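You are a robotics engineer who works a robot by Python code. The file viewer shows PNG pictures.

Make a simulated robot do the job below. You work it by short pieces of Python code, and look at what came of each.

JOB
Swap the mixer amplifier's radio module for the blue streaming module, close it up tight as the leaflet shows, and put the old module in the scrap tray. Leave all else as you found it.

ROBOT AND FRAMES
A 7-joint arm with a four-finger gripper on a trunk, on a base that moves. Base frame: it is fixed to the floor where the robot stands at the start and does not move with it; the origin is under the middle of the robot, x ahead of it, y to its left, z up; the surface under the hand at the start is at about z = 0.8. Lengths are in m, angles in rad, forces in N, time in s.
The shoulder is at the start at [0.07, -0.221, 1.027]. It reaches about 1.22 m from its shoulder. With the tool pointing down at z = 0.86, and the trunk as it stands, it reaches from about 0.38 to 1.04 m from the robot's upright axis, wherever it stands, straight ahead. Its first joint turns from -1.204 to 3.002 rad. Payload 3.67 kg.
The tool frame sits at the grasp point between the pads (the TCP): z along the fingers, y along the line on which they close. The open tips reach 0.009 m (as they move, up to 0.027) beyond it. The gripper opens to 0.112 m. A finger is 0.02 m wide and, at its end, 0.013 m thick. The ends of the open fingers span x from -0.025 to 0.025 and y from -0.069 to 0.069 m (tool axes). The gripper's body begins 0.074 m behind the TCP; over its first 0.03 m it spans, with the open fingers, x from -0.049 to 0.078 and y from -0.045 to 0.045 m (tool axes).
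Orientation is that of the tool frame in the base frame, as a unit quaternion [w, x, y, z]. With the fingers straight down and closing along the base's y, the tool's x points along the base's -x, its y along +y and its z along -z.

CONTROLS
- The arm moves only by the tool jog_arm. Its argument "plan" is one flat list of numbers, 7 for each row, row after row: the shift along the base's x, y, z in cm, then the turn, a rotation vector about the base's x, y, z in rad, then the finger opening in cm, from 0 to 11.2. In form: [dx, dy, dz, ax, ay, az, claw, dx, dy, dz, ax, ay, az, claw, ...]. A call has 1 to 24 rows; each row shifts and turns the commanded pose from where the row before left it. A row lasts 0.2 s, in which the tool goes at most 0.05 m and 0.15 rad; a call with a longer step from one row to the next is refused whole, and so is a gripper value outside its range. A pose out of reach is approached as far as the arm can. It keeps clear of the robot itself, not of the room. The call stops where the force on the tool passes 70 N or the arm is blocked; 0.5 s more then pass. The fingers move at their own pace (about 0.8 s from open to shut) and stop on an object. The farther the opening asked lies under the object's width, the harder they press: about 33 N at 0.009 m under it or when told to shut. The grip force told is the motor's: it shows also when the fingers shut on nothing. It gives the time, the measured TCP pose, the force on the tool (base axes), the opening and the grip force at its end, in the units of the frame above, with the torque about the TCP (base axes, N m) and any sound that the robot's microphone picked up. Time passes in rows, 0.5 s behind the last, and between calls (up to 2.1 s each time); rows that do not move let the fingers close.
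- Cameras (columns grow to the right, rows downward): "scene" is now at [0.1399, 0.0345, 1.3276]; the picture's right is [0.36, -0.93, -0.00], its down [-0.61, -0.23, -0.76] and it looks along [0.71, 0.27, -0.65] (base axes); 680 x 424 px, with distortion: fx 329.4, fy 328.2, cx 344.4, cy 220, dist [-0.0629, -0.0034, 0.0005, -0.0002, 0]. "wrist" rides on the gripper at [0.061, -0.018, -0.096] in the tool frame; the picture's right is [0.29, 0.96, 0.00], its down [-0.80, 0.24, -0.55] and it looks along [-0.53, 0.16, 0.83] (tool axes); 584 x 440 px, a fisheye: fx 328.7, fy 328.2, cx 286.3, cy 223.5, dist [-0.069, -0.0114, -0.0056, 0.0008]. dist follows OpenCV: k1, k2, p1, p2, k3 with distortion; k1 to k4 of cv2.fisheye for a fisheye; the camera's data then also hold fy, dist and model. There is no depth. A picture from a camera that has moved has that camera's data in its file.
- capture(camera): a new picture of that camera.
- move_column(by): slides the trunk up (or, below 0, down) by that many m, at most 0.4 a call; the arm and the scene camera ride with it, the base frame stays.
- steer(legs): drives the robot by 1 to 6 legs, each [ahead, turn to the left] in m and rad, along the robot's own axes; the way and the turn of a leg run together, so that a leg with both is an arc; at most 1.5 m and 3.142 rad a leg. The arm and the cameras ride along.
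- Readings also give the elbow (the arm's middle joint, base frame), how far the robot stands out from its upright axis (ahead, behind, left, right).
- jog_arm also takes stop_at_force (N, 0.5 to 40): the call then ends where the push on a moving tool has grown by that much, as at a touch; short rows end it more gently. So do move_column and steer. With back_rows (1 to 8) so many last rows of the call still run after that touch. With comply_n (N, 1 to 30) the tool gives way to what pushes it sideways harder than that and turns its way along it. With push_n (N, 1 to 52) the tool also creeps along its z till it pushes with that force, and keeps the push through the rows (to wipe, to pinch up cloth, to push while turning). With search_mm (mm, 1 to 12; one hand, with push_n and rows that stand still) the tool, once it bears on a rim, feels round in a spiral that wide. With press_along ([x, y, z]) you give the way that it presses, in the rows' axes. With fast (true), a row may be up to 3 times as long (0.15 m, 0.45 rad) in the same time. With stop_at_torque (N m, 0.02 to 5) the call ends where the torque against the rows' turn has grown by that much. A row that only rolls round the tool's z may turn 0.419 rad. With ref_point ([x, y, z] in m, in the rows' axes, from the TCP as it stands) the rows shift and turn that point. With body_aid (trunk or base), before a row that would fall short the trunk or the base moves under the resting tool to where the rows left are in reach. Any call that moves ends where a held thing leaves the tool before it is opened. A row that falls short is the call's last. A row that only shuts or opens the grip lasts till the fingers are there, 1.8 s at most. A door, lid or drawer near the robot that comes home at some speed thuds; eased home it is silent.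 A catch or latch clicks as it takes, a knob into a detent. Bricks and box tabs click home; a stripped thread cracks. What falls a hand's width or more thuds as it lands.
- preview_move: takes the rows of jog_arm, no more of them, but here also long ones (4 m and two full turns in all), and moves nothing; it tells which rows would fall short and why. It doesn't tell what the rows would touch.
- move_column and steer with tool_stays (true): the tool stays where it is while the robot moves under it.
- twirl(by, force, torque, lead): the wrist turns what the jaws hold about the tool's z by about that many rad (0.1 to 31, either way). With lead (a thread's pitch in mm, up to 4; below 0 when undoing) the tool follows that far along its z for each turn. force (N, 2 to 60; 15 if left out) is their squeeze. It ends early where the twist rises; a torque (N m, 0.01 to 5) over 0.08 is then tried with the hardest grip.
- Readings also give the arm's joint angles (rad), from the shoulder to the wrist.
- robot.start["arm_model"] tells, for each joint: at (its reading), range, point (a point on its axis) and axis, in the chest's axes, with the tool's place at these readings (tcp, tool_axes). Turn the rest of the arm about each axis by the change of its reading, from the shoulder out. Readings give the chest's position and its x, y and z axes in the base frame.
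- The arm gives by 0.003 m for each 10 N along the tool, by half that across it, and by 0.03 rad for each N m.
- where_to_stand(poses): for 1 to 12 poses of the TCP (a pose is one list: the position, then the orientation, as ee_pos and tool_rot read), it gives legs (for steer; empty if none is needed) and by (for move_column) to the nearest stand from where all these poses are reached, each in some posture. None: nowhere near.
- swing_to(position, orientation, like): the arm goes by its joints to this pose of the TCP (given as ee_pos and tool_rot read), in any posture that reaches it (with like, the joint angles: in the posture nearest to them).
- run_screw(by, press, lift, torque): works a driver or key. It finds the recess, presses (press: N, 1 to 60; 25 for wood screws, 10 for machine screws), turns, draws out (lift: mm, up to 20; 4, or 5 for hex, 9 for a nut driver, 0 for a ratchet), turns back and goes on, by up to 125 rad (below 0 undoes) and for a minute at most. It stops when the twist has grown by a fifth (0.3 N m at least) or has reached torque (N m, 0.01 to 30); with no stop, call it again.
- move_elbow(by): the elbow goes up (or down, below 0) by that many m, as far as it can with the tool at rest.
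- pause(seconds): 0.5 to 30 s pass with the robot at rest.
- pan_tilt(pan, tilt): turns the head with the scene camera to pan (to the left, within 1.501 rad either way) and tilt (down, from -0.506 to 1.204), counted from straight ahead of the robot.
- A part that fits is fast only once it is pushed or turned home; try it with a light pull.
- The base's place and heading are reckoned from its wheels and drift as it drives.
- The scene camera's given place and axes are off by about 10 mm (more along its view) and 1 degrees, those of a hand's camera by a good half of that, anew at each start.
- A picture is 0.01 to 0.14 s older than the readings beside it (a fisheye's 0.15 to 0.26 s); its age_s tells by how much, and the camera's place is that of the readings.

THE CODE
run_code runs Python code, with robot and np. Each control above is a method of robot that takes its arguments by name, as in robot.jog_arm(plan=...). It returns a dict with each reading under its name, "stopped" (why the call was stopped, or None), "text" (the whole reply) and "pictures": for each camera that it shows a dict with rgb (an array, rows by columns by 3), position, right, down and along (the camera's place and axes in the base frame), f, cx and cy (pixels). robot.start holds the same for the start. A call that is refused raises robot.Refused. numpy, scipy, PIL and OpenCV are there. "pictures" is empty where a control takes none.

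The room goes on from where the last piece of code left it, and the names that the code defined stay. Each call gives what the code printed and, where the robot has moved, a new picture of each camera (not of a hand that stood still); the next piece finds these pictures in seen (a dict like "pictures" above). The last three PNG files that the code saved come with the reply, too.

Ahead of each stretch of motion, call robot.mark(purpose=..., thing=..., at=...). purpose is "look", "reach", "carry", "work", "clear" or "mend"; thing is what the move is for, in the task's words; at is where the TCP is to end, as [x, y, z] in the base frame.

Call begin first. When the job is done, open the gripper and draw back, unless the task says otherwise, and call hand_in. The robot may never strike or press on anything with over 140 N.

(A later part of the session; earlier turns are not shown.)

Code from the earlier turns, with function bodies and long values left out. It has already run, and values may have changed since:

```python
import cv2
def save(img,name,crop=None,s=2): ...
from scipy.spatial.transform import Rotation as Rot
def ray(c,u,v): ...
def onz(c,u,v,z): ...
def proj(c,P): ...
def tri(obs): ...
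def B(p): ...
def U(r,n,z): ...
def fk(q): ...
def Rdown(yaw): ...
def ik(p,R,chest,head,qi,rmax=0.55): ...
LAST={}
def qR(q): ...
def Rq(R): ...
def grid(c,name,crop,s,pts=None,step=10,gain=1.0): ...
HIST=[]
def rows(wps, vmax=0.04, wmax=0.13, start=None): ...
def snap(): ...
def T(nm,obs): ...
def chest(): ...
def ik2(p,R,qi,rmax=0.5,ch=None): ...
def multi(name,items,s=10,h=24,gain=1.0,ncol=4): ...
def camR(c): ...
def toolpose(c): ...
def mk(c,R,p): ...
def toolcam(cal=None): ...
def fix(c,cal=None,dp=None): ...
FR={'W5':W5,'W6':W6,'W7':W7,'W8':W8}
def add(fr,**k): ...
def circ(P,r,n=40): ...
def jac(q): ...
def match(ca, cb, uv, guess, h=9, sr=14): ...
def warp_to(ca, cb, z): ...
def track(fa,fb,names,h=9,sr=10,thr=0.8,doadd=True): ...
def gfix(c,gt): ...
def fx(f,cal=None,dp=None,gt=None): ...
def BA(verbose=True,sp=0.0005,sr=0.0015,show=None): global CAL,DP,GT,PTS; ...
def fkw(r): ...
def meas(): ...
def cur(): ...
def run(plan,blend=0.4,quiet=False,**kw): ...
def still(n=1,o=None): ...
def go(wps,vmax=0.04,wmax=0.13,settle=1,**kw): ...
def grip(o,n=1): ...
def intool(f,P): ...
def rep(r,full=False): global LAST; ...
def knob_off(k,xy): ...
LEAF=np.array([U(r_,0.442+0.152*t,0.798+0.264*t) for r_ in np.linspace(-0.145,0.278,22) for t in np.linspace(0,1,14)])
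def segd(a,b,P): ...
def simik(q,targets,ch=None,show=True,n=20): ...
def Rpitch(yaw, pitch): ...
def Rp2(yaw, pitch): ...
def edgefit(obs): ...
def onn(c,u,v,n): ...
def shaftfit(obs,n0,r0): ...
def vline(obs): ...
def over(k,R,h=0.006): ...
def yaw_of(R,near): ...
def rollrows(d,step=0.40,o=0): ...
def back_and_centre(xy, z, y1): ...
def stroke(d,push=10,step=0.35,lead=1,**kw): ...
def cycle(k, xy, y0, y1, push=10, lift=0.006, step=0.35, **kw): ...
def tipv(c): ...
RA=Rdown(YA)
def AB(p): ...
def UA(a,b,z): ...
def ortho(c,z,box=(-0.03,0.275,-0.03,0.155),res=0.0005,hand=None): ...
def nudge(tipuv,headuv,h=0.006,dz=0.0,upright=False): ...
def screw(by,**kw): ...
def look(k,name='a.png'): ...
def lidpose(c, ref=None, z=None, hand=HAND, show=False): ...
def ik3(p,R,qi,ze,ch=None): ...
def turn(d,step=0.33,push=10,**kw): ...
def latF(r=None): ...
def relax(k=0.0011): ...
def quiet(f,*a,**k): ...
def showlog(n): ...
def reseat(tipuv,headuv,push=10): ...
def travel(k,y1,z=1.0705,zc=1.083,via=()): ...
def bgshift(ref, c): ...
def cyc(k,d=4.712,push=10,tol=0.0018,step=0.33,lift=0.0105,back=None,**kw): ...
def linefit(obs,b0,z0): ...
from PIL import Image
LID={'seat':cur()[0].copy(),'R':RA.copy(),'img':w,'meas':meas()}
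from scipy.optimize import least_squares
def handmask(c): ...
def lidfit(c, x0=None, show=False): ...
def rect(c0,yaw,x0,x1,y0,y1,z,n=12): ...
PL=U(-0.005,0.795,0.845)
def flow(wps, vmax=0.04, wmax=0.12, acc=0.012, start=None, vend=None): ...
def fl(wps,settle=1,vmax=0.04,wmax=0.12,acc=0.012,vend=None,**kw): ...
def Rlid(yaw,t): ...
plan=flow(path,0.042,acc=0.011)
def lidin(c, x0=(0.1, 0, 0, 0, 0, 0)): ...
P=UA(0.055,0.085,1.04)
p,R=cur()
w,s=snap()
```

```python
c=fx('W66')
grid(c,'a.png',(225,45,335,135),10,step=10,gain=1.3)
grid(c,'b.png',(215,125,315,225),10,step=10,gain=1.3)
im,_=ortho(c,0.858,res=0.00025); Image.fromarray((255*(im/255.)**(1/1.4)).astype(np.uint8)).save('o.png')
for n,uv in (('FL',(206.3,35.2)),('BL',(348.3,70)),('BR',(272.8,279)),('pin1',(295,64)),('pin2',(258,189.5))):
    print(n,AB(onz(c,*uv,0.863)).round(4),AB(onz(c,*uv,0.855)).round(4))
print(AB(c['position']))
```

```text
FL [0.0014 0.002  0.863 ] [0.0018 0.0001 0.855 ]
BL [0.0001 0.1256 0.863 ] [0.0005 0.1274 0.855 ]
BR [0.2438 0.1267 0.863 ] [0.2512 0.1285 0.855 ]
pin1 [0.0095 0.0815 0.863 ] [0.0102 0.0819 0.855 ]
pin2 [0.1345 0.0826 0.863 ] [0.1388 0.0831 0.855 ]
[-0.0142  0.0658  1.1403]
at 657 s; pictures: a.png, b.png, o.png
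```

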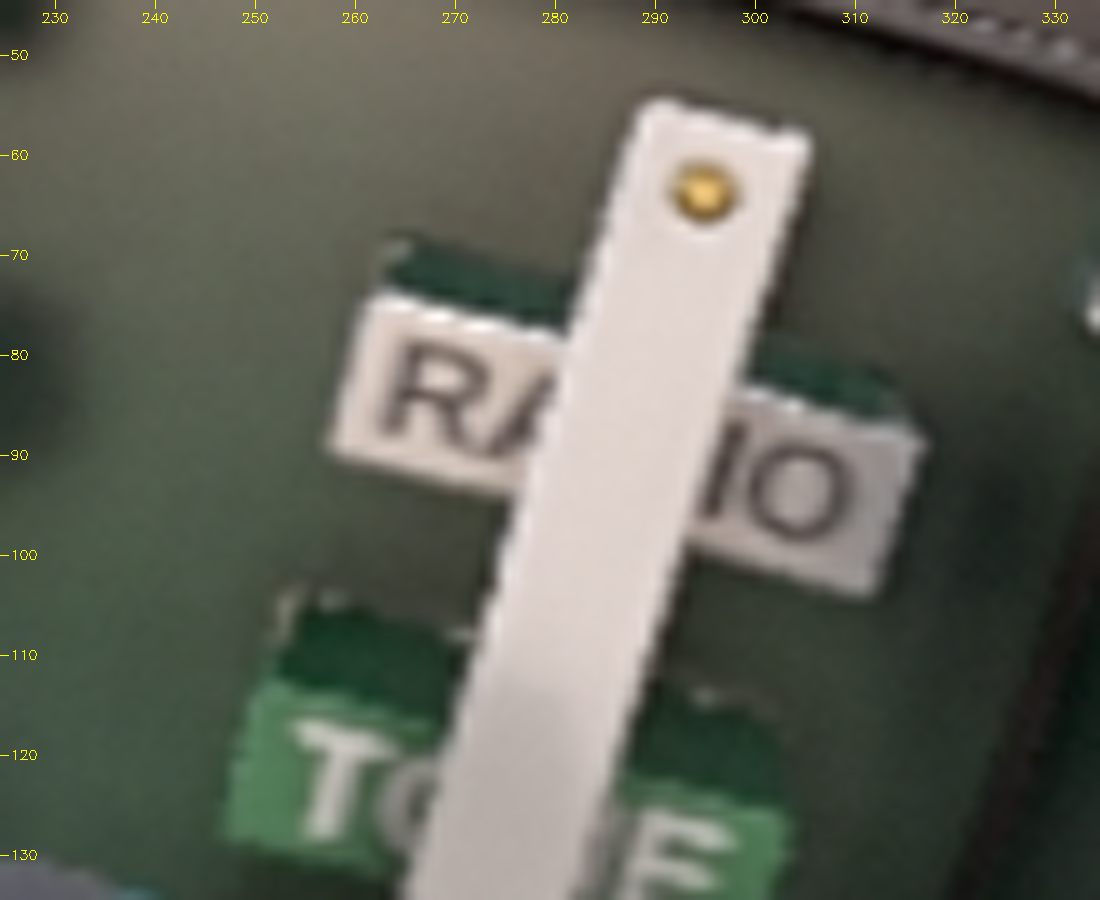

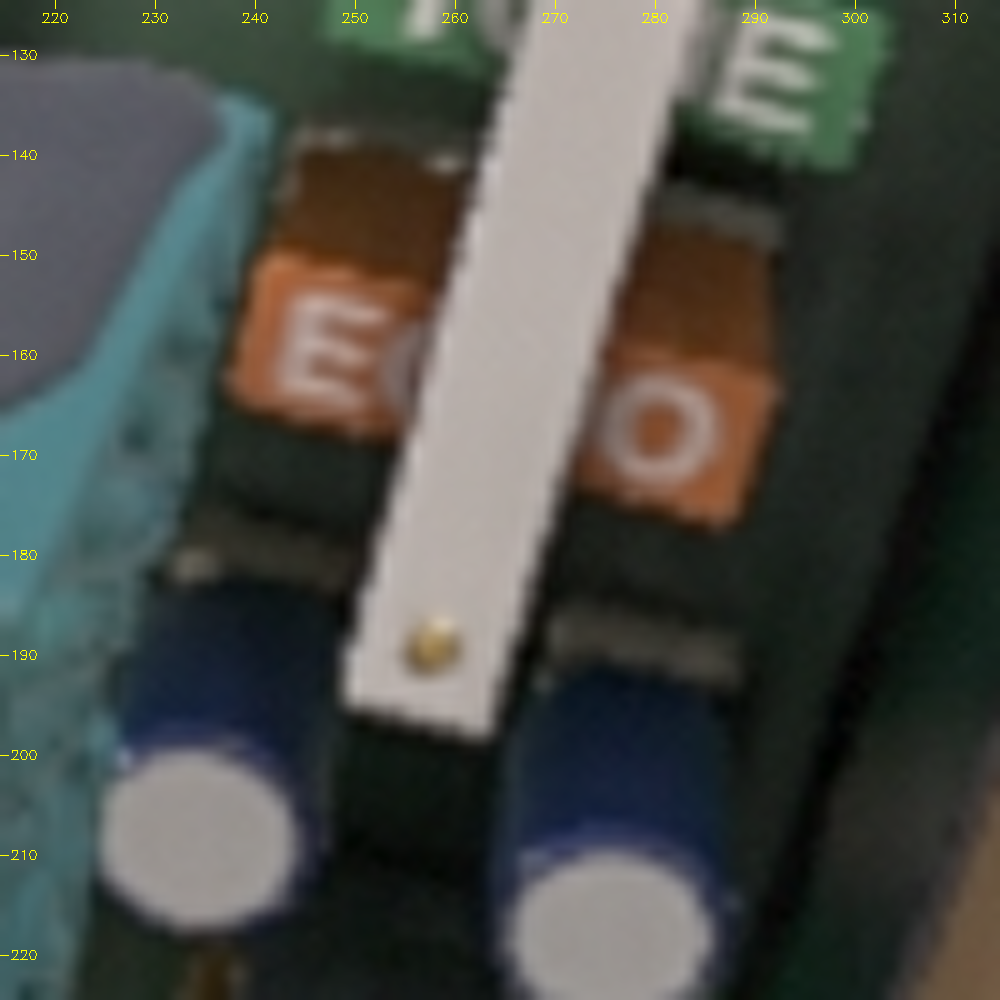

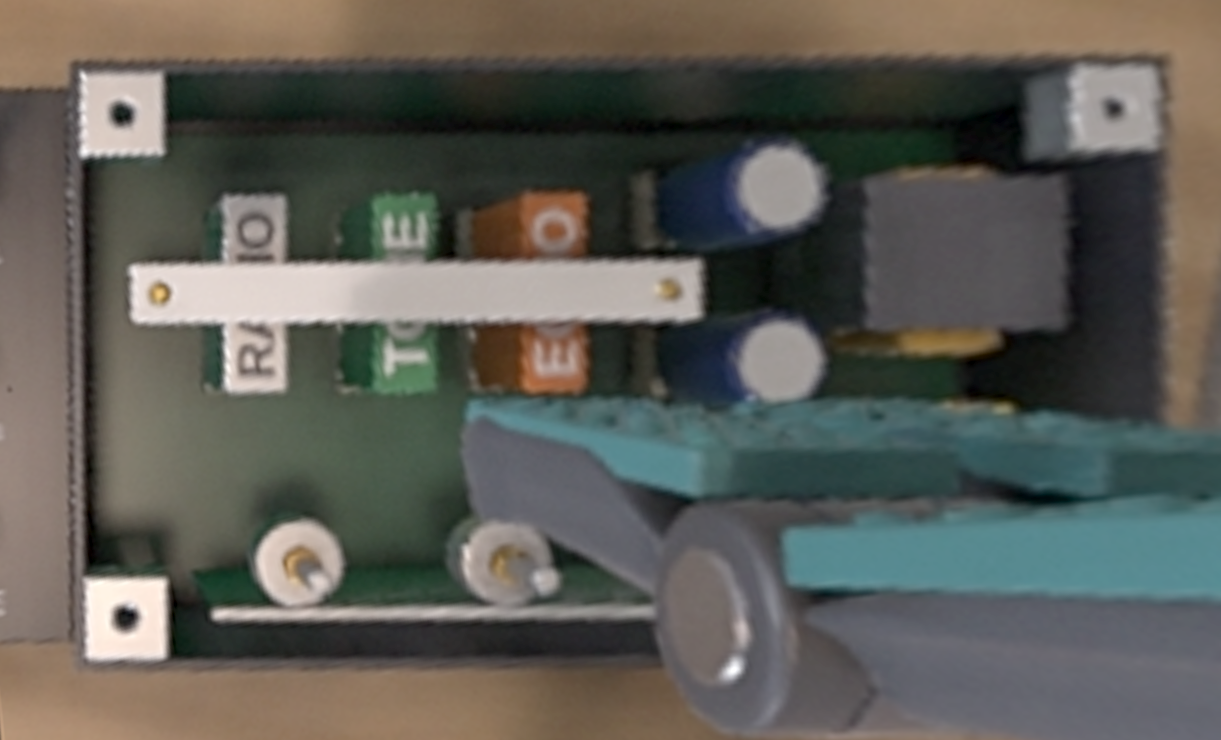

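```python
P=UA(0.072,0.0805,0.925)
robot.mark(purpose='reach',thing='hold-down bar',at=[float(x) for x in P])
fl([(P,RA,3.2)],settle=2,vmax=0.04,acc=0.014)
w,s=snap(); FR['W67']=w
grid(w,'w.png',(0,0,584,440),2,step=50,gain=1.3)
grid(w,'a.png',(230,0,400,130),7,step=10,gain=1.3)
grid(w,'b.png',(220,120,380,290),6,step=10,gain=1.3)
```

```text
5 rows
 | p [0.8331 0.1516 0.9237] B [0.5165 0.671 ] yaw -0.555 z [-0.001  0.002 -1.   ] F [0.2, -0.2, 0.1] T [0.02, 0.04, -0.03] open 0.0319 grip 0.0 elbB [0.51 0.3  1.46] q [ 2.03  0.73  0.4   1.48 -1.   -0.83  1.47]
    ['mean force: [0.11, 0.02, -0.19]']
   meas [0.8331 0.152  0.924 ] pred [0.8339 0.1528 0.925 ]
snap 127
at 658 s; pictures: scene, wrist, w.png, a.png, b.png
```

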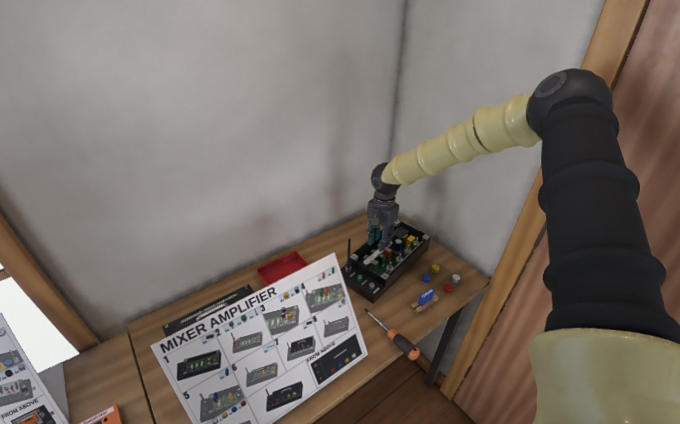

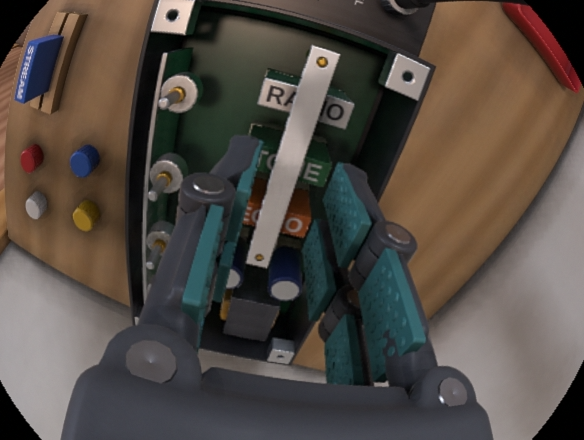

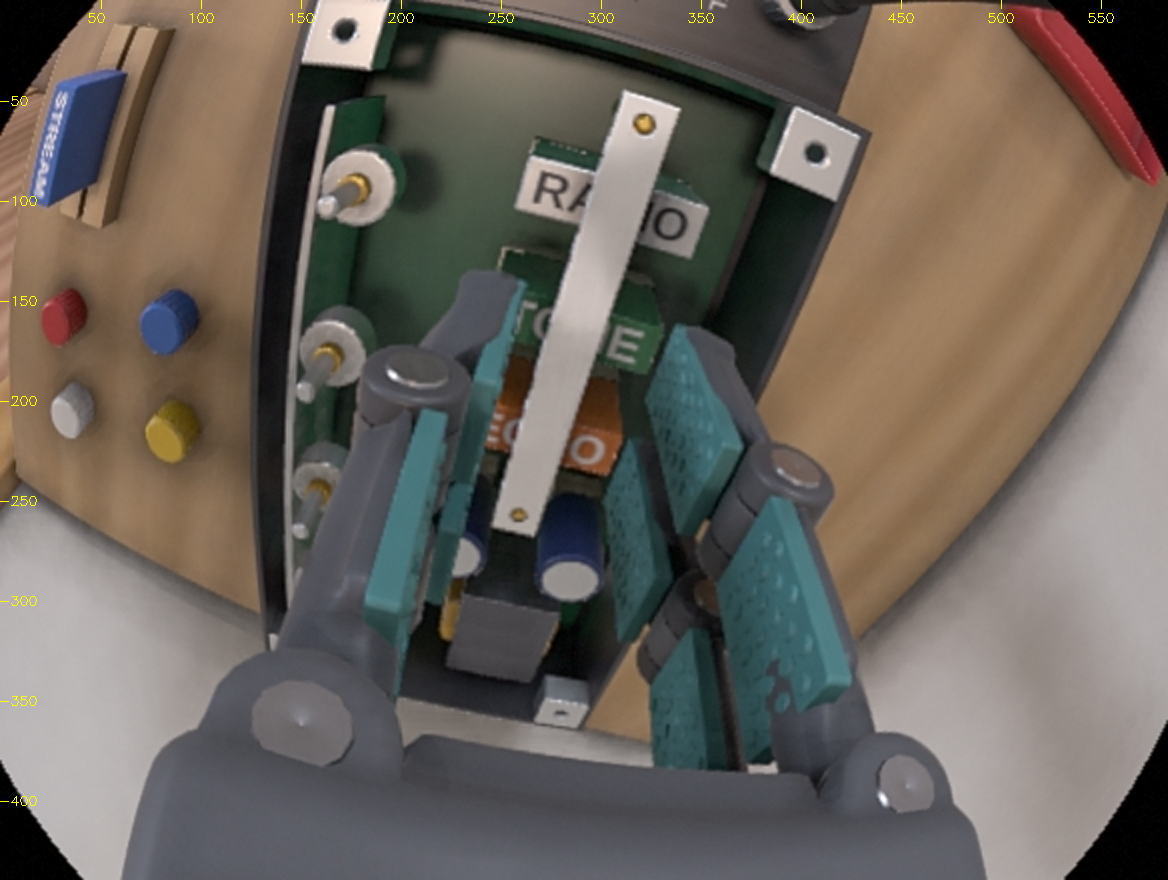

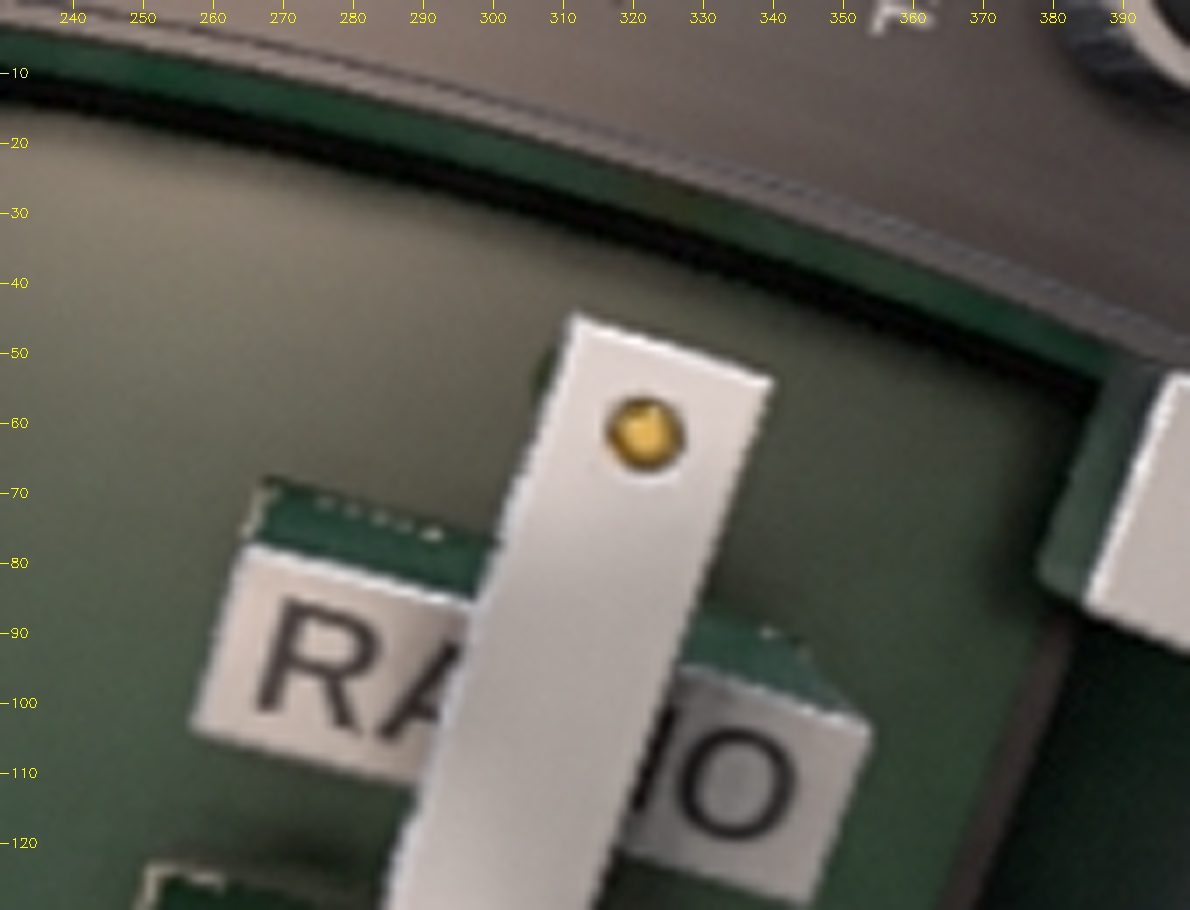

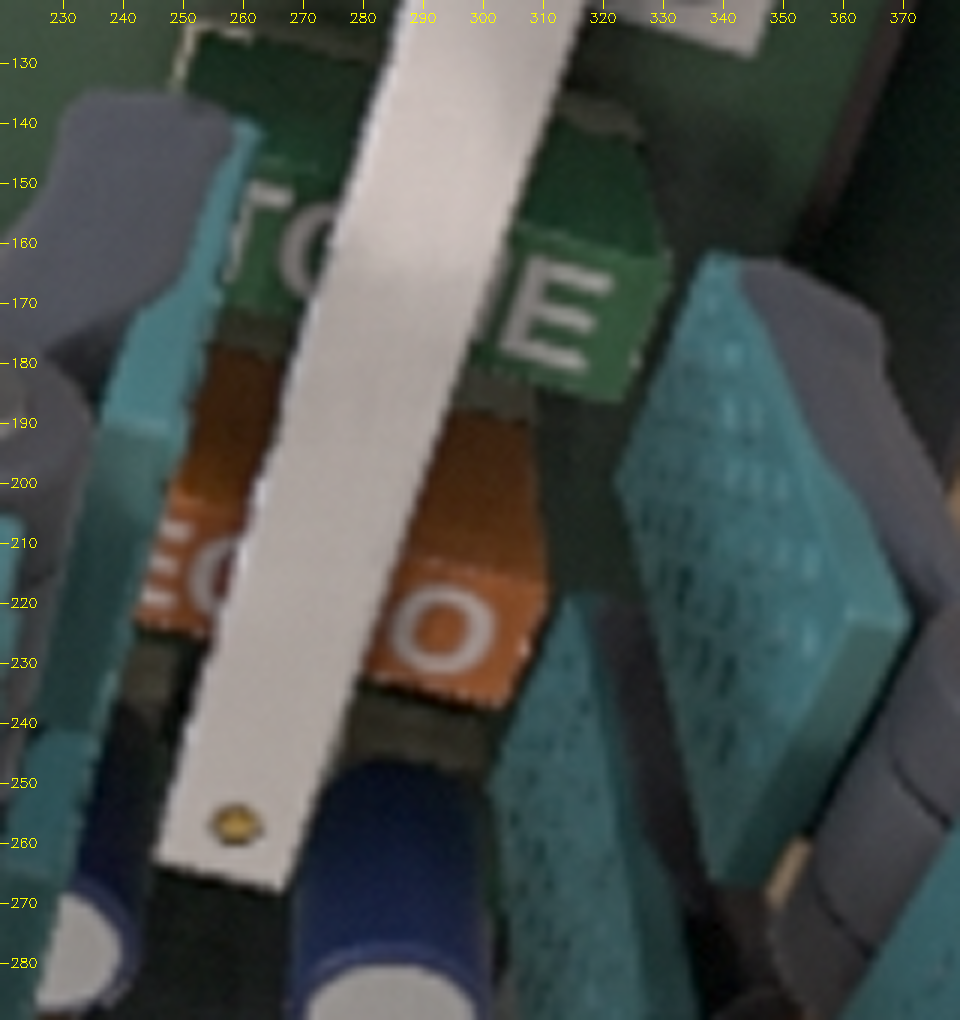

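```python
o66=dict(FL=(206.3,35.2),BL=(348.3,70),BR=(272.8,279),pin1=(295,63.7),pin2=(257.9,189.1),c1=(288.7,53.8),c2=(305.8,58.0),c3=(248.7,194.8),c4=(263.6,198.7),r1=(261.2,73.7),r2=(317.2,88.3),r3=(257.2,89.7),r4=(312.0,104.3),e2=(292.7,163),e4=(288,177.2),t2=(303.5,126),t4=(299.3,141.6))
o67=dict(FL=(171.8,15.2),BL=(407.8,76.3),BR=(280.7,356.5),pin1=(321.8,61.5),pin2=(258.8,257),c1=(311.5,44),c2=(340.2,53.8),c3=(245.5,263),c4=(267,268.3),r1=(264.8,77.3),r2=(354.3,103.2),r3=(256.7,103.5),r4=(345.3,128.8),e2=(311.2,216.5),e4=(304.3,238),t2=(331.3,162.5),t4=(323,186.7))
multi('m.png',[(FR[f],*o[k]) for f,o in (('W66',o66),('W67',o67)) for k in ('FL','BL','BR','pin1','pin2')],s=9,h=22,ncol=5,gain=1.2)
for k in o66:
    X,e=tri([(fx('W66'),*o66[k]),(fx('W67'),*o67[k])]); print(k,AB(X).round(4),e)
print(np.round([B(x) for x in LEAF],3) if np.ndim(LEAF)==2 else LEAF)
best=[]
for i,(w_,s_) in enumerate(HIST):
    for nm,c in (('w',w_),('s',s_)):
        Q=np.array([U(0.066,0.518,0.93)]); d=Q[0]-c['position']; dist=np.linalg.norm(d)
        nrm=U(0,-0.865,0.5)-U(0,0,0); cosv=-d@nrm/dist
        uv=proj(c,Q)[0]
        if d@c['along']>0.5*dist and cosv>0.2 and 20<uv[0]<c['rgb'].shape[1]-20 and 20<uv[1]<c['rgb'].shape[0]-20: best.append((round(dist/np.sqrt(cosv),2),i,nm))
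print(sorted(best)[:12])
```

```text
e2 [0.1058 0.1084 0.8464] [array([-0.5,  0.2]), array([ 0.7, -0.3])]
e4 [0.1185 0.1074 0.8537] [array([-0.4,  0.1]), array([ 0.6, -0.2])]
t2 [0.0657 0.1069 0.8489] [array([-0.2,  0.2]), array([ 0.4, -0.3])]
t4 [0.0815 0.1074 0.85  ] [array([-0.5,  0.3]), array([ 0.8, -0.4])]
[[-0.145  0.442  0.798]
 [-0.145  0.454  0.818]
 [-0.145  0.465  0.839]
 [-0.145  0.477  0.859]
 [-0.145  0.489  0.879]
 [-0.145  0.5    0.9  ]
 [-0.145  0.512  0.92 ]
 [-0.145  0.524  0.94 ]
 [-0.145  0.536  0.96 ]
 [-0.145  0.547  0.981]
 [-0.145  0.559  1.001]
 [-0.145  0.571  1.021]
 [-0.145  0.582  1.042]
 [-0.145  0.594  1.062]
 [-0.125  0.442  0.798]
 [-0.125  0.454  0.818]
 [-0.125  0.465  0.839]
 [-0.125  0.477  0.859]
 [-0.125  0.489  0.879]
 [-0.125  0.5    0.9  ]
 [-0.125  0.512  0.92 ]
 [-0.125  0.524  0.94 ]
 [-0.125  0.536  0.96 ]
 [-0.125  0.547  0.981]
 [-0.125  0.559  1.001]
 [-0.125  0.571  1.021]
 [-0.125  0.582  1.042]
 [-0.125  0.594  1.062]
 [-0.105  0.442  0.798]
 [-0.105  0.454  0.818]
 [-0.105  0.465  0.839]
 [-0.105  0.477  0.859]
 [-0.105  0.489  0.879]
 [-0.105  0.5    0.9  ]
 [-0.105  0.512  0.92 ]
 [-0.105  0.524  0.94 ]
 [-0.105  0.536  0.96 ]
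 [-0.105  0.547  0.981]
 [-0.105  0.559  1.001]
 [-0.105  0.571  1.021]
 [-0.105  0.582  1.042]
 [-0.105  0.594  1.062]
 [-0.085  0.442  0.798]
 [-0.085  0.454  0.818]
 [-0.085  0.465  0.839]
 [-0.085  0.477  0.859]
 [-0.085  0.489  0.879]
 [-0.085  0.5    0.9  ]
 [-0.085  0.512  0.92 ]
 [-0.085  0.524  0.94 ]
 [-0.085  0.536  0.96 ]
 [-0.085  0.547  0.981]
 [-0.085  0.559  1.001]
 [-0.085  0.571  1.021]
 [-0.085  0.582  1.042]
 [-0.085  0.594  1.062]
 [-0.064  0.442  0.798]
 [-0.064  0.454  0.818]
 [-0.064  0.465  0.839]
 [-0.064  0.477  0.859]
 [-0.064  0.489  0.879]
 [-0.064  0.5    0.9  ]
 [-0.064  0.512  0.92 ]
 [-0.064  0.524  0.94 ]
 [-0.064  0.536  0.96 ]
 [-0.064  0.547  0.981]
 [-0.064  0.559  1.001]
 [-0.064  0.571  1.021]
 [-0.064  0.582  1.042]
 [-0.064  0.594  1.062]
 [-0.044  0.442  0.798]
 [-0.044  0.454  0.818]
 [-0.044  0.465  0.839]
 [-0.044  0.477  0.859]
 [-0.044  0.489  0.879]
 [-0.044  0.5    0.9  ]
 [-0.044  0.512  0.92 ]
 [-0.044  0.524  0.94 ]
 [-0.044  0.536  0.96 ]
 [-0.044  0.547  0.981]
 [-0.044  0.559  1.001]
 [-0.044  0.571  1.021]
 [-0.044  0.582  1.042]
 [-0.044  0.594  1.062]
 [-0.024  0.442  0.798]
 [-0.024  0.454  0.818]
 [-0.024  0.465  0.839]
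 [-0.024  0.477  0.859]
 [-0.024  0.489  0.879]
 [-0.024  0.5    0.9  ]
 [-0.024  0.512  0.92 ]
 [-0.024  0.524  0.94 ]
 [-0.024  0.536  0.96 ]
 [-0.024  0.547  0.981]
 [-0.024  0.559  1.001]
 [-0.024  0.571  1.021]
 [-0.024  0.582  1.042]
 [-0.024  0.594  1.062]
 [-0.004  0.442  0.798]
 [-0.004  0.454  0.818]
 [-0.004  0.465  0.839]
 [-0.004  0.477  0.859]
 [-0.004  0.489  0.879]
 [-0.004  0.5    0.9  ]
 [-0.004  0.512  0.92 ]
 [-0.004  0.524  0.94 ]
 [-0.004  0.536  0.96 ]
 [-0.004  0.547  0.981]
 [-0.004  0.559  1.001]
 [-0.004  0.571  1.021]
 [-0.004  0.582  1.042]
 [-0.004  0.594  1.062]
 [ 0.016  0.442  0.798]
 [ 0.016  0.454  0.818]
 [ 0.016  0.465  0.839]
 [ 0.016  0.477  0.859]
 [ 0.016  0.489  0.879]
 [ 0.016  0.5    0.9  ]
 [ 0.016  0.512  0.92 ]
 [ 0.016  0.524  0.94 ]
 [ 0.016  0.536  0.96 ]
 [ 0.016  0.547  0.981]
 [ 0.016  0.559  1.001]
 [ 0.016  0.571  1.021]
 [ 0.016  0.582  1.042]
 [ 0.016  0.594  1.062]
 [ 0.036  0.442  0.798]
 [ 0.036  0.454  0.818]
 [ 0.036  0.465  0.839]
 [ 0.036  0.477  0.859]
 [ 0.036  0.489  0.879]
 [ 0.036  0.5    0.9  ]
 [ 0.036  0.512  0.92 ]
 [ 0.036  0.524  0.94 ]
 [ 0.036  0.536  0.96 ]
 [ 0.036  0.547  0.981]
 [ 0.036  0.559  1.001]
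 [ 0.036  0.571  1.021]
 [ 0.036  0.582  1.042]
 [ 0.036  0.594  1.062]
 [ 0.056  0.442  0.798]
 [ 0.056  0.454  0.818]
 [ 0.056  0.465  0.839]
 [ 0.056  0.477  0.859]
 [ 0.056  0.489  0.879]
 [ 0.056  0.5    0.9  ]
 [ 0.056  0.512  0.92 ]
 [ 0.056  0.524  0.94 ]
 [ 0.056  0.536  0.96 ]
 [ 0.056  0.547  0.981]
 [ 0.056  0.559  1.001]
 [ 0.056  0.571  1.021]
 [ 0.056  0.582  1.042]
 [ 0.056  0.594  1.062]
 [ 0.077  0.442  0.798]
 [ 0.077  0.454  0.818]
 [ 0.077  0.465  0.839]
 [ 0.077  0.477  0.859]
 [ 0.077  0.489  0.879]
 [ 0.077  0.5    0.9  ]
 [ 0.077  0.512  0.92 ]
 [ 0.077  0.524  0.94 ]
 [ 0.077  0.536  0.96 ]
 [ 0.077  0.547  0.981]
 [ 0.077  0.559  1.001]
 [ 0.077  0.571  1.021]
 [ 0.077  0.582  1.042]
 [ 0.077  0.594  1.062]
 [ 0.097  0.442  0.798]
 [ 0.097  0.454  0.818]
 [ 0.097  0.465  0.839]
 [ 0.097  0.477  0.859]
 [ 0.097  0.489  0.879]
 [ 0.097  0.5    0.9  ]
 [ 0.097  0.512  0.92 ]
 [ 0.097  0.524  0.94 ]
 [ 0.097  0.536  0.96 ]
 [ 0.097  0.547  0.981]
 [ 0.097  0.559  1.001]
 [ 0.097  0.571  1.021]
 [ 0.097  0.582  1.042]
 [ 0.097  0.594  1.062]
 [ 0.117  0.442  0.798]
 [ 0.117  0.454  0.818]
 [ 0.117  0.465  0.839]
 [ 0.117  0.477  0.859]
 [ 0.117  0.489  0.879]
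 [ 0.117  0.5    0.9  ]
 [ 0.117  0.512  0.92 ]
 [ 0.117  0.524  0.94 ]
 [ 0.117  0.536  0.96 ]
 [ 0.117  0.547  0.981]
 [ 0.117  0.559  1.001]
 [ 0.117  0.571  1.021]
 [ 0.117  0.582  1.042]
 [ 0.117  0.594  1.062]
 [ 0.137  0.442  0.798]
 [ 0.137  0.454  0.818]
 [ 0.137  0.465  0.839]
 [ 0.137  0.477  0.859]
 [ 0.137  0.489  0.879]
 [ 0.137  0.5    0.9  ]
 [ 0.137  0.512  0.92 ]
 [ 0.137  0.524  0.94 ]
 [ 0.137  0.536  0.96 ]
 [ 0.137  0.547  0.981]
 [ 0.137  0.559  1.001]
 [ 0.137  0.571  1.021]
 [ 0.137  0.582  1.042]
 [ 0.137  0.594  1.062]
 [ 0.157  0.442  0.798]
 [ 0.157  0.454  0.818]
 [ 0.157  0.465  0.839]
 [ 0.157  0.477  0.859]
 [ 0.157  0.489  0.879]
 [ 0.157  0.5    0.9  ]
 [ 0.157  0.512  0.92 ]
 [ 0.157  0.524  0.94 ]
 [ 0.157  0.536  0.96 ]
 [ 0.157  0.547  0.981]
 [ 0.157  0.559  1.001]
 [ 0.157  0.571  1.021]
 [ 0.157  0.582  1.042]
 [ 0.157  0.594  1.062]
 [ 0.177  0.442  0.798]
 [ 0.177  0.454  0.818]
 [ 0.177  0.465  0.839]
 [ 0.177  0.477  0.859]
 [ 0.177  0.489  0.879]
 [ 0.177  0.5    0.9  ]
 [ 0.177  0.512  0.92 ]
 [ 0.177  0.524  0.94 ]
 [ 0.177  0.536  0.96 ]
 [ 0.177  0.547  0.981]
 [ 0.177  0.559  1.001]
 [ 0.177  0.571  1.021]
 [ 0.177  0.582  1.042]
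 [ 0.177  0.594  1.062]
 [ 0.197  0.442  0.798]
 [ 0.197  0.454  0.818]
 [ 0.197  0.465  0.839]
 [ 0.197  0.477  0.859]
 [ 0.197  0.489  0.879]
 [ 0.197  0.5    0.9  ]
 [ 0.197  0.512  0.92 ]
 [ 0.197  0.524  0.94 ]
 [ 0.197  0.536  0.96 ]
 [ 0.197  0.547  0.981]
 [ 0.197  0.559  1.001]
 [ 0.197  0.571  1.021]
 [ 0.197  0.582  1.042]
 [ 0.197  0.594  1.062]
 [ 0.218  0.442  0.798]
 [ 0.218  0.454  0.818]
 [ 0.218  0.465  0.839]
 [ 0.218  0.477  0.859]
 [ 0.218  0.489  0.879]
 [ 0.218  0.5    0.9  ]
 [ 0.218  0.512  0.92 ]
 [ 0.218  0.524  0.94 ]
 [ 0.218  0.536  0.96 ]
 [ 0.218  0.547  0.981]
 [ 0.218  0.559  1.001]
 [ 0.218  0.571  1.021]
 [ 0.218  0.582  1.042]
 [ 0.218  0.594  1.062]
 [ 0.238  0.442  0.798]
 [ 0.238  0.454  0.818]
 [ 0.238  0.465  0.839]
 [ 0.238  0.477  0.859]
 [ 0.238  0.489  0.879]
 [ 0.238  0.5    0.9  ]
 [ 0.238  0.512  0.92 ]
 [ 0.238  0.524  0.94 ]
 [ 0.238  0.536  0.96 ]
 [ 0.238  0.547  0.981]
 [ 0.238  0.559  1.001]
 [ 0.238  0.571  1.021]
 [ 0.238  0.582  1.042]
 [ 0.238  0.594  1.062]
 [ 0.258  0.442  0.798]
 [ 0.258  0.454  0.818]
 [ 0.258  0.465  0.839]
 [ 0.258  0.477  0.859]
 [ 0.258  0.489  0.879]
 [ 0.258  0.5    0.9  ]
 [ 0.258  0.512  0.92 ]
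 [ 0.258  0.524  0.94 ]
 [ 0.258  0.536  0.96 ]
 [ 0.258  0.547  0.981]
 [ 0.258  0.559  1.001]
 [ 0.258  0.571  1.021]
 [ 0.258  0.582  1.042]
 [ 0.258  0.594  1.062]
 [ 0.278  0.442  0.798]
 [ 0.278  0.454  0.818]
 [ 0.278  0.465  0.839]
 [ 0.278  0.477  0.859]
 [ 0.278  0.489  0.879]
 [ 0.278  0.5    0.9  ]
 [ 0.278  0.512  0.92 ]
 [ 0.278  0.524  0.94 ]
 [ 0.278  0.536  0.96 ]
 [ 0.278  0.547  0.981]
 [ 0.278  0.559  1.001]
 [ 0.278  0.571  1.021]
 [ 0.278  0.582  1.042]
 [ 0.278  0.594  1.062]]
[(np.float64(0.66), 0, 's'), (np.float64(0.66), 1, 's'), (np.float64(0.66), 2, 's'), (np.float64(0.66), 3, 's'), (np.float64(0.7), 4, 's'), (np.float64(0.7), 5, 's'), (np.float64(0.7), 6, 's'), (np.float64(0.7), 7, 's'), (np.float64(0.7), 8, 's'), (np.float64(0.7), 9, 's'), (np.float64(0.7), 10, 's'), (np.float64(0.7), 11, 's')]
at 658 s; pictures: m.png
```

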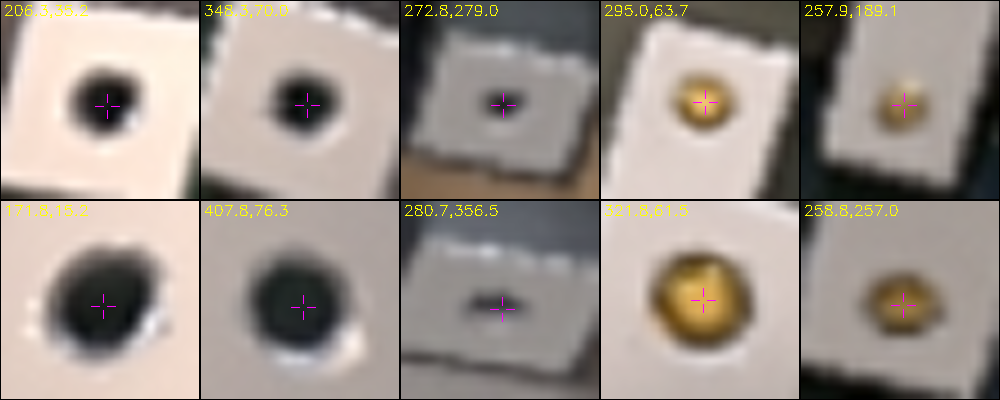

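```python
o66.update(FL=(206.2,34.7),BL=(348.0,69.8),BR=(272.7,278.8)); o67.update(FL=(171.8,15.0),BL=(407.4,76.1),BR=(280.6,356.2))
OB={'W66':o66,'W67':o67}
KNOWN={'FL':UA(0,0,0.863),'BL':UA(0,0.1247,0.863),'BR':UA(0.244,0.1247,0.863),'FR':UA(0.244,0,0.863)}
def miniBA(OB,known=KNOWN,same=(),sk=0.0005,show=True):
    fs=list(OB); names=[k for k in dict.fromkeys(k for f in fs for k in OB[f]) if sum(k in OB[f] for f in fs)>1 or k in known]
    C0={f:fix(FR[f]) for f in fs}
    X0=np.array([known[k] if k in known else tri([(C0[f],*OB[f][k]) for f in fs if k in OB[f]])[0] for k in names])
    def cams(x): return {f:mk(C0[f],Rot.from_rotvec(x[6*i:6*i+3]).as_matrix()@camR(C0[f]),C0[f]['position']+x[6*i+3:6*i+6]) for i,f in enumerate(fs)}
    def res(x):
        C=cams(x); X=x[6*len(fs):].reshape(-1,3); r=[]
        for i,f in enumerate(fs):
            ks=[j for j,k in enumerate(names) if k in OB[f]]
            r+= [((proj(C[f],X[ks])-[OB[f][names[j]] for j in ks])/0.4).ravel(), x[6*i:6*i+3]/0.003, x[6*i+3:6*i+6]/0.001]
        for j,k in enumerate(names):
            if k in known: r.append((X[j]-known[k])/[sk,sk,0.001])
        for g in same:
            z=np.array([X[names.index(k),2] for k in g if k in names]); r.append((z-z.mean())/0.0002)
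        return np.concatenate(r)
    s_=least_squares(res,np.r_[np.zeros(6*len(fs)),X0.ravel()],x_scale=0.001,loss='soft_l1')
    X=dict(zip(names,s_.x[6*len(fs):].reshape(-1,3)))
    if show:
        for i,f in enumerate(fs): print(f,(s_.x[6*i:6*i+6]*1000).round(1))
        print(' '.join('%s %s'%(k,(AB(X[k])*1000).round(1)) for k in names))
    return X,cams(s_.x)
SAME=(('c1','c2','c3','c4'),('r1','r2','r3','r4','e2','e4','t2','t4'),('FL','BL','BR'))
XI,CI=miniBA(OB,same=SAME)
def leafimg(c,res=0.0004):
    r_=np.arange(-0.15,0.283,res); t=np.arange(0.31,0,-res); rr,tt=np.meshgrid(r_,t)
    P=U(0,0.442,0.798)+rr.reshape(-1,1)*(U(1,0,0)-U(0,0,0))+tt.reshape(-1,1)*(U(0,0.152,0.264)-U(0,0,0))/0.3046
    m=proj(c,P).reshape(*rr.shape,2).astype(np.float32); return cv2.remap(c['rgb'],m[...,0],m[...,1],cv2.INTER_CUBIC)
Image.fromarray(leafimg(HIST[2][1])).save('l.png')
c=HIST[2][1]; grid(c,'l2.png',(0,0,680,424),2,step=50)
```

```text
W66 [-1.2  1.1 -2.8 -0.4 -0.5  0.4]
W67 [-0.1  0.2 -2.6 -1.1  0.1  0.5]
FL [  0.7   0.3 862.7] BL [ -0.  124.4 862.7] BR [243.8 125.1 862.7] pin1 [  9.2  80.3 861.6] pin2 [133.9  80.7 863.5] c1 [  2.   72.9 860.6] c2 [  2.1  87.8 860.6] c3 [143.9  73.7 860.6] c4 [144.3  88.6 860.6] r1 [ 27.2  55.6 849.9] r2 [ 26.7 106.3 849.9] r3 [ 42.8  55.6 849.9] r4 [ 42.7 106.6 849.9] e2 [103.7 106.6 849.8] e4 [120.6 107.3 849.9] t2 [ 64.9 105.8 849.9] t4 [ 81.3 106.5 849.9]
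at 658 s; pictures: l.png, l2.png
```

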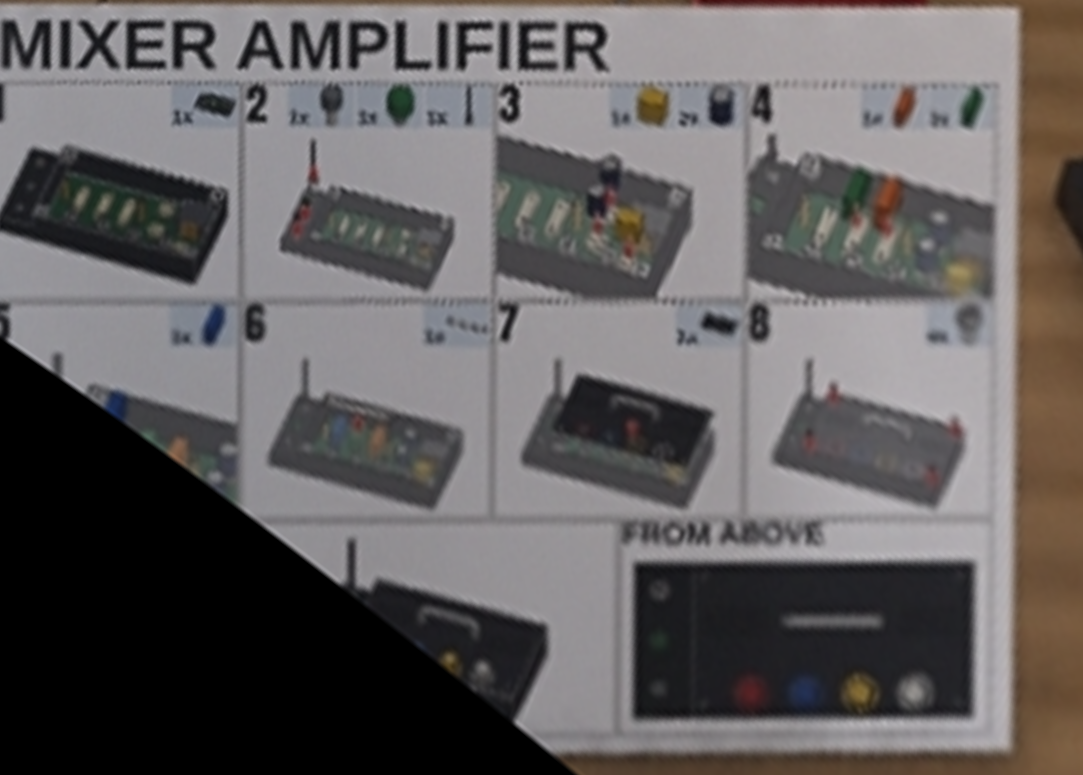

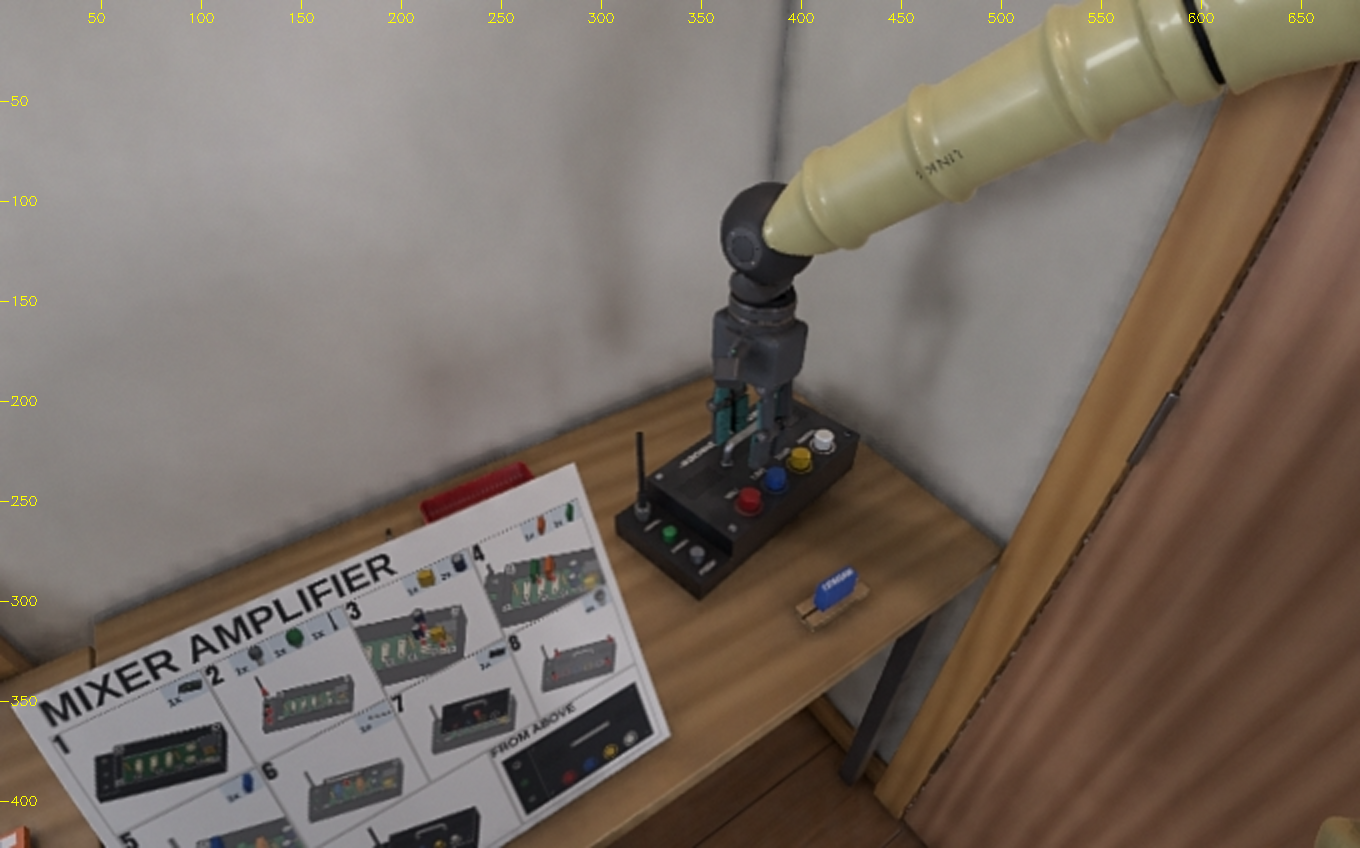

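```python
def tp(c):
    t=toolcam(); R=camR(c)@camR(t).T; return c['position']-R@t['position'],R
pv,Rv=tp(CI['W67']); print('seen TCP',AB(pv).round(4),'cur',AB(cur()[0]).round(4),'meas',AB(meas()[0]).round(4), 'rot err',Rot.from_matrix(Rv@RA.T).as_rotvec())
t=toolcam(); t['rgb']=FR['W67']['rgb']
def onx(c,u,v,x): d=ray(c,u,v); return c['position']+d*(x-c['position'][0])/d[0]
print([ (onx(t,u,v,0.025)*1000).round(1)[1:] for u,v in ((339,161.5),(349,163),(365,171.5),(367,180),(380,205),(371,223),(361,223))])
print([ (onx(t,u,v,0.025)*1000).round(1)[1:] for u,v in ((263,141.5),(250,135),(233,135.5),(229,150),(215,170),(247,191),(236,189))])
P=UA(0.073,0.0807,0.8797)
robot.mark(purpose='reach',thing='hold-down bar',at=[float(x) for x in P])
r=go([(P+[0,0,0.012],RA,2.6,0.018),(P,RA,2.6,0.006)],settle=1,stop_at_force=6)
w,s=snap(); FR['W68']=w
grid(w,'w.png',(150,0,450,330),3,step=20,gain=1.3)
```

```text
seen TCP [0.0706 0.0791 0.9248] cur [0.0719 0.0801 0.9246] meas [0.0718 0.0794 0.924 ] rot err [ 0.0037  0.0027 -0.0067]
[array([16.5, 26.1]), array([21.5, 28.1]), array([28.2, 23.9]), array([27., 15.]), array([27.6, -4.2]), array([ 20.4, -18.6]), array([ 16.6, -20.3])]
[array([-16.3,  24.1]), array([-22. ,  27.8]), array([-28.4,  22.3]), array([-27.5,   6.8]), array([-29.1, -11.1]), array([-18.2, -19. ]), array([-21.3, -19.4])]
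STOP stopped in row 5: the force on the tool changed by as much as was asked; the commanded pose now lies on the row's line, as far along as the tool got | p [0.8353 0.1517 0.8807] B [0.5181 0.6726] yaw -0.555 z [-0.001  0.002 -1.   ] F [-0.5, 0.3, 1.6] T [-0.03, 0.02, -0.02] open 0.026 grip 0.0 elbB [0.51 0.32 1.43] q [ 1.96  0.72  0.41  1.44 -1.   -0.78  1.46]
   meas [0.8356 0.1521 0.8807] pred [0.8348 0.1525 0.8797]
snap 128
at 661 s; pictures: scene, wrist, w.png
```

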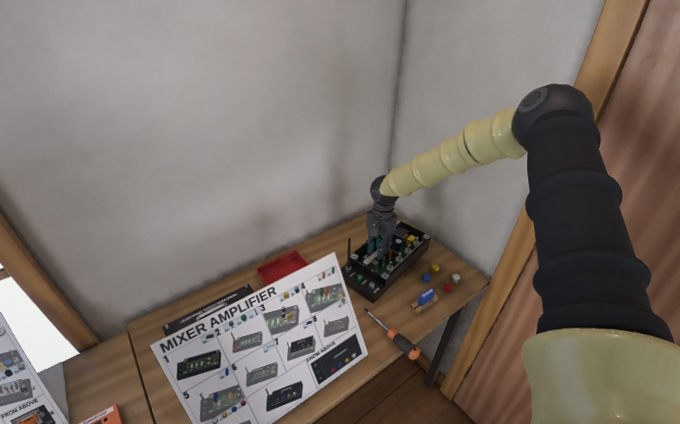

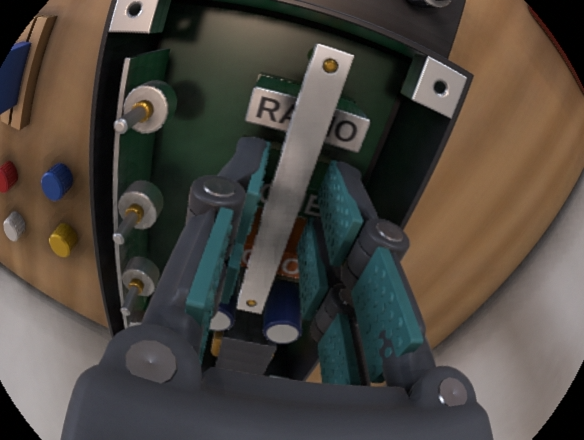

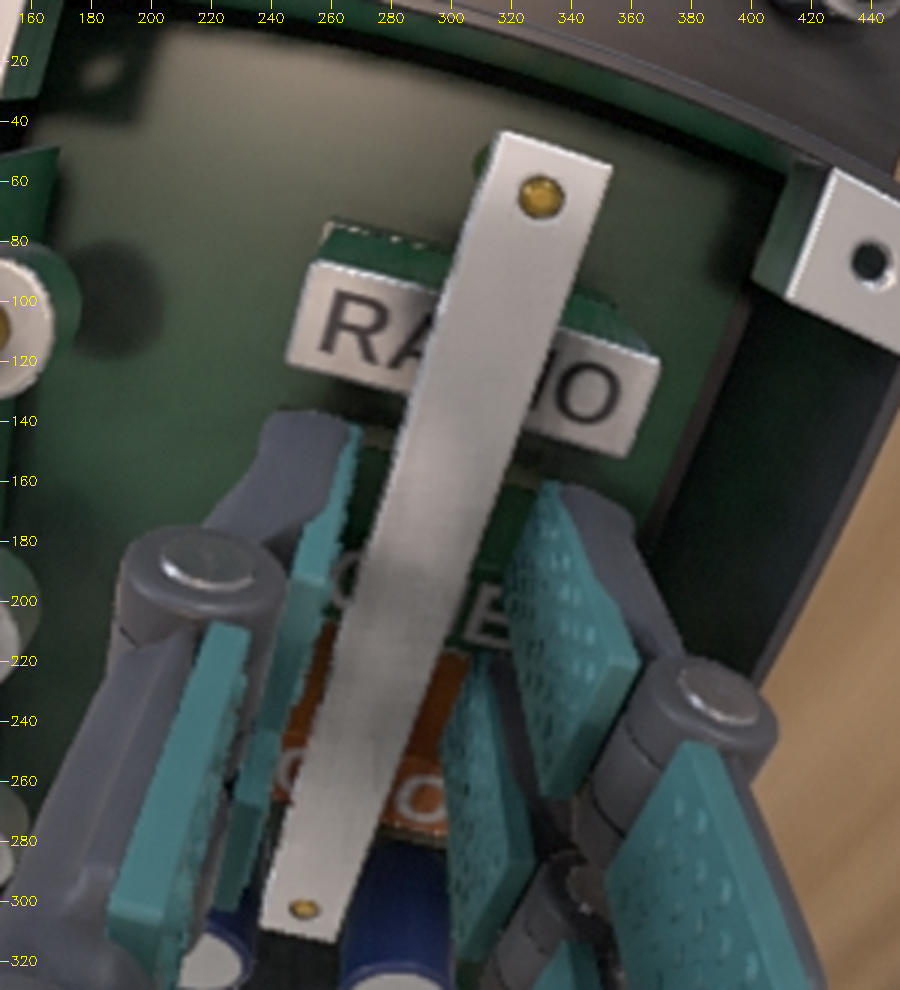

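```python
FR['W68']=w
o68=dict(FL=(135,9.7),BL=(439.3,86.7),pin1=(330.3,65.2),pin2=(250.8,302.3),c1=(315.7,42.3),c2=(354,54.7),c3=(236,308.3),c4=(261.8,313.8),r1=(252.8,85.5),r2=(370,118.3),r3=(244.5,120.5),r4=(358.5,152.2))
multi('m.png',[(w,*o68[k]) for k in o68],s=9,h=22,ncol=6,gain=1.2)
OB['W68']=o68
XI,CI=miniBA(OB,same=SAME)
pv,Rv=tp(CI['W68']); print('seen TCP',AB(pv).round(4),'meas',AB(meas()[0]).round(4), 'rot err',Rot.from_matrix(Rv@RA.T).as_rotvec())
```

```text
W66 [-1.4  1.  -1.5 -0.3 -0.6 -0. ]
W67 [-0.4 -0.1 -1.5 -1.  -0.   0.3]
W68 [ 0.8  2.  -2.  -1.   0.9  2.2]
FL [  1.1   0.5 862.6] BL [  0.1 124.4 862.6] BR [243.8 125.2 862.6] pin1 [  9.2  80.  864.2] pin2 [134.5  80.7 862.7] c1 [  2.3  72.8 861.2] c2 [  2.2  87.6 861.2] c3 [143.6  73.8 861.2] c4 [143.9  88.8 861.2] r1 [ 27.3  55.2 850.4] r2 [ 26.5 105.9 850.3] r3 [ 42.9  55.6 850.4] r4 [ 42.7 106.5 850.4] e2 [103.5 106.5 850.3] e4 [120.3 107.2 850.4] t2 [ 64.8 105.7 850.4] t4 [ 81.1 106.3 850.4]
seen TCP [0.0724 0.0813 0.8827] meas [0.0738 0.0808 0.8807] rot err [ 0.0026  0.0027 -0.006 ]
at 661 s; pictures: m.png
```

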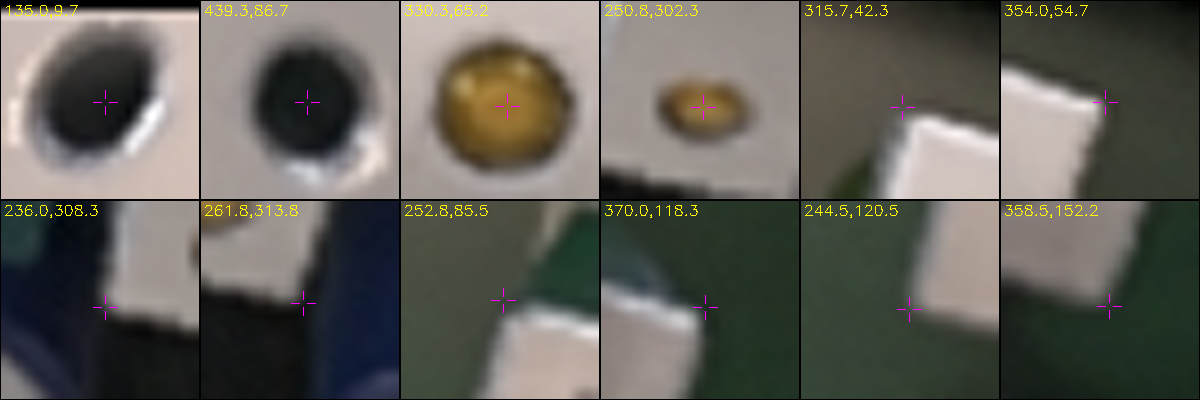

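```python
P=UA(0.0735,0.0807,0.882)
r=run(rows([(P,RA,2.6)])+still(1,0.8))
w,s=snap(); FR['W69']=w
BAR={'seat':cur()[0].copy(),'meas':meas(),'img':w}
grid(w,'a.png',(150,0,450,330),3,step=20,gain=1.3)
if 0.012<LAST['opening']<0.018:
    robot.mark(purpose='carry',thing='hold-down bar',at=[float(x) for x in P+[0,0,0.035]])
    r=go([(P+[0,0,0.009],RA,None,0.003),(P+[0,0,0.035],RA,None,0.007)],settle=2,stop_at_force=20)
    w,s=snap(); FR['W70']=w
    grid(w,'b.png',(150,0,450,330),3,step=20,gain=1.3)
    grid(s,'s.png',(330,200,450,310),9,step=20,gain=1.5)
```

```text
| p [0.8361 0.1511 0.8828] B [0.5191 0.6727] yaw -0.551 z [ 0.001  0.002 -1.   ] F [-1.1, -1.5, 2.7] T [-0.06, -0.06, 0.1] open 0.0144 grip 19.9 elbB [0.51 0.32 1.43] q [ 1.96  0.72  0.41  1.44 -1.   -0.78  1.46]
   meas [0.836  0.1523 0.8826] pred [0.8353 0.1522 0.882 ]
snap 129
 | p [0.8347 0.1527 0.9179] B [0.5169 0.6729] yaw -0.553 z [-0.001  0.002 -1.   ] F [0.1, 0.3, 0.1] T [-0.01, -0.02, -0.01] open 0.014 grip 20.5 elbB [0.51 0.31 1.45] q [ 2.02  0.73  0.4   1.47 -1.   -0.82  1.46]
    ['mean force: [-0.05, 0.1, -0.06]']
   meas [0.8347 0.153  0.9177] pred [0.8353 0.1522 0.917 ]
snap 130
at 664 s; pictures: scene, wrist, a.png, b.png, s.png
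```

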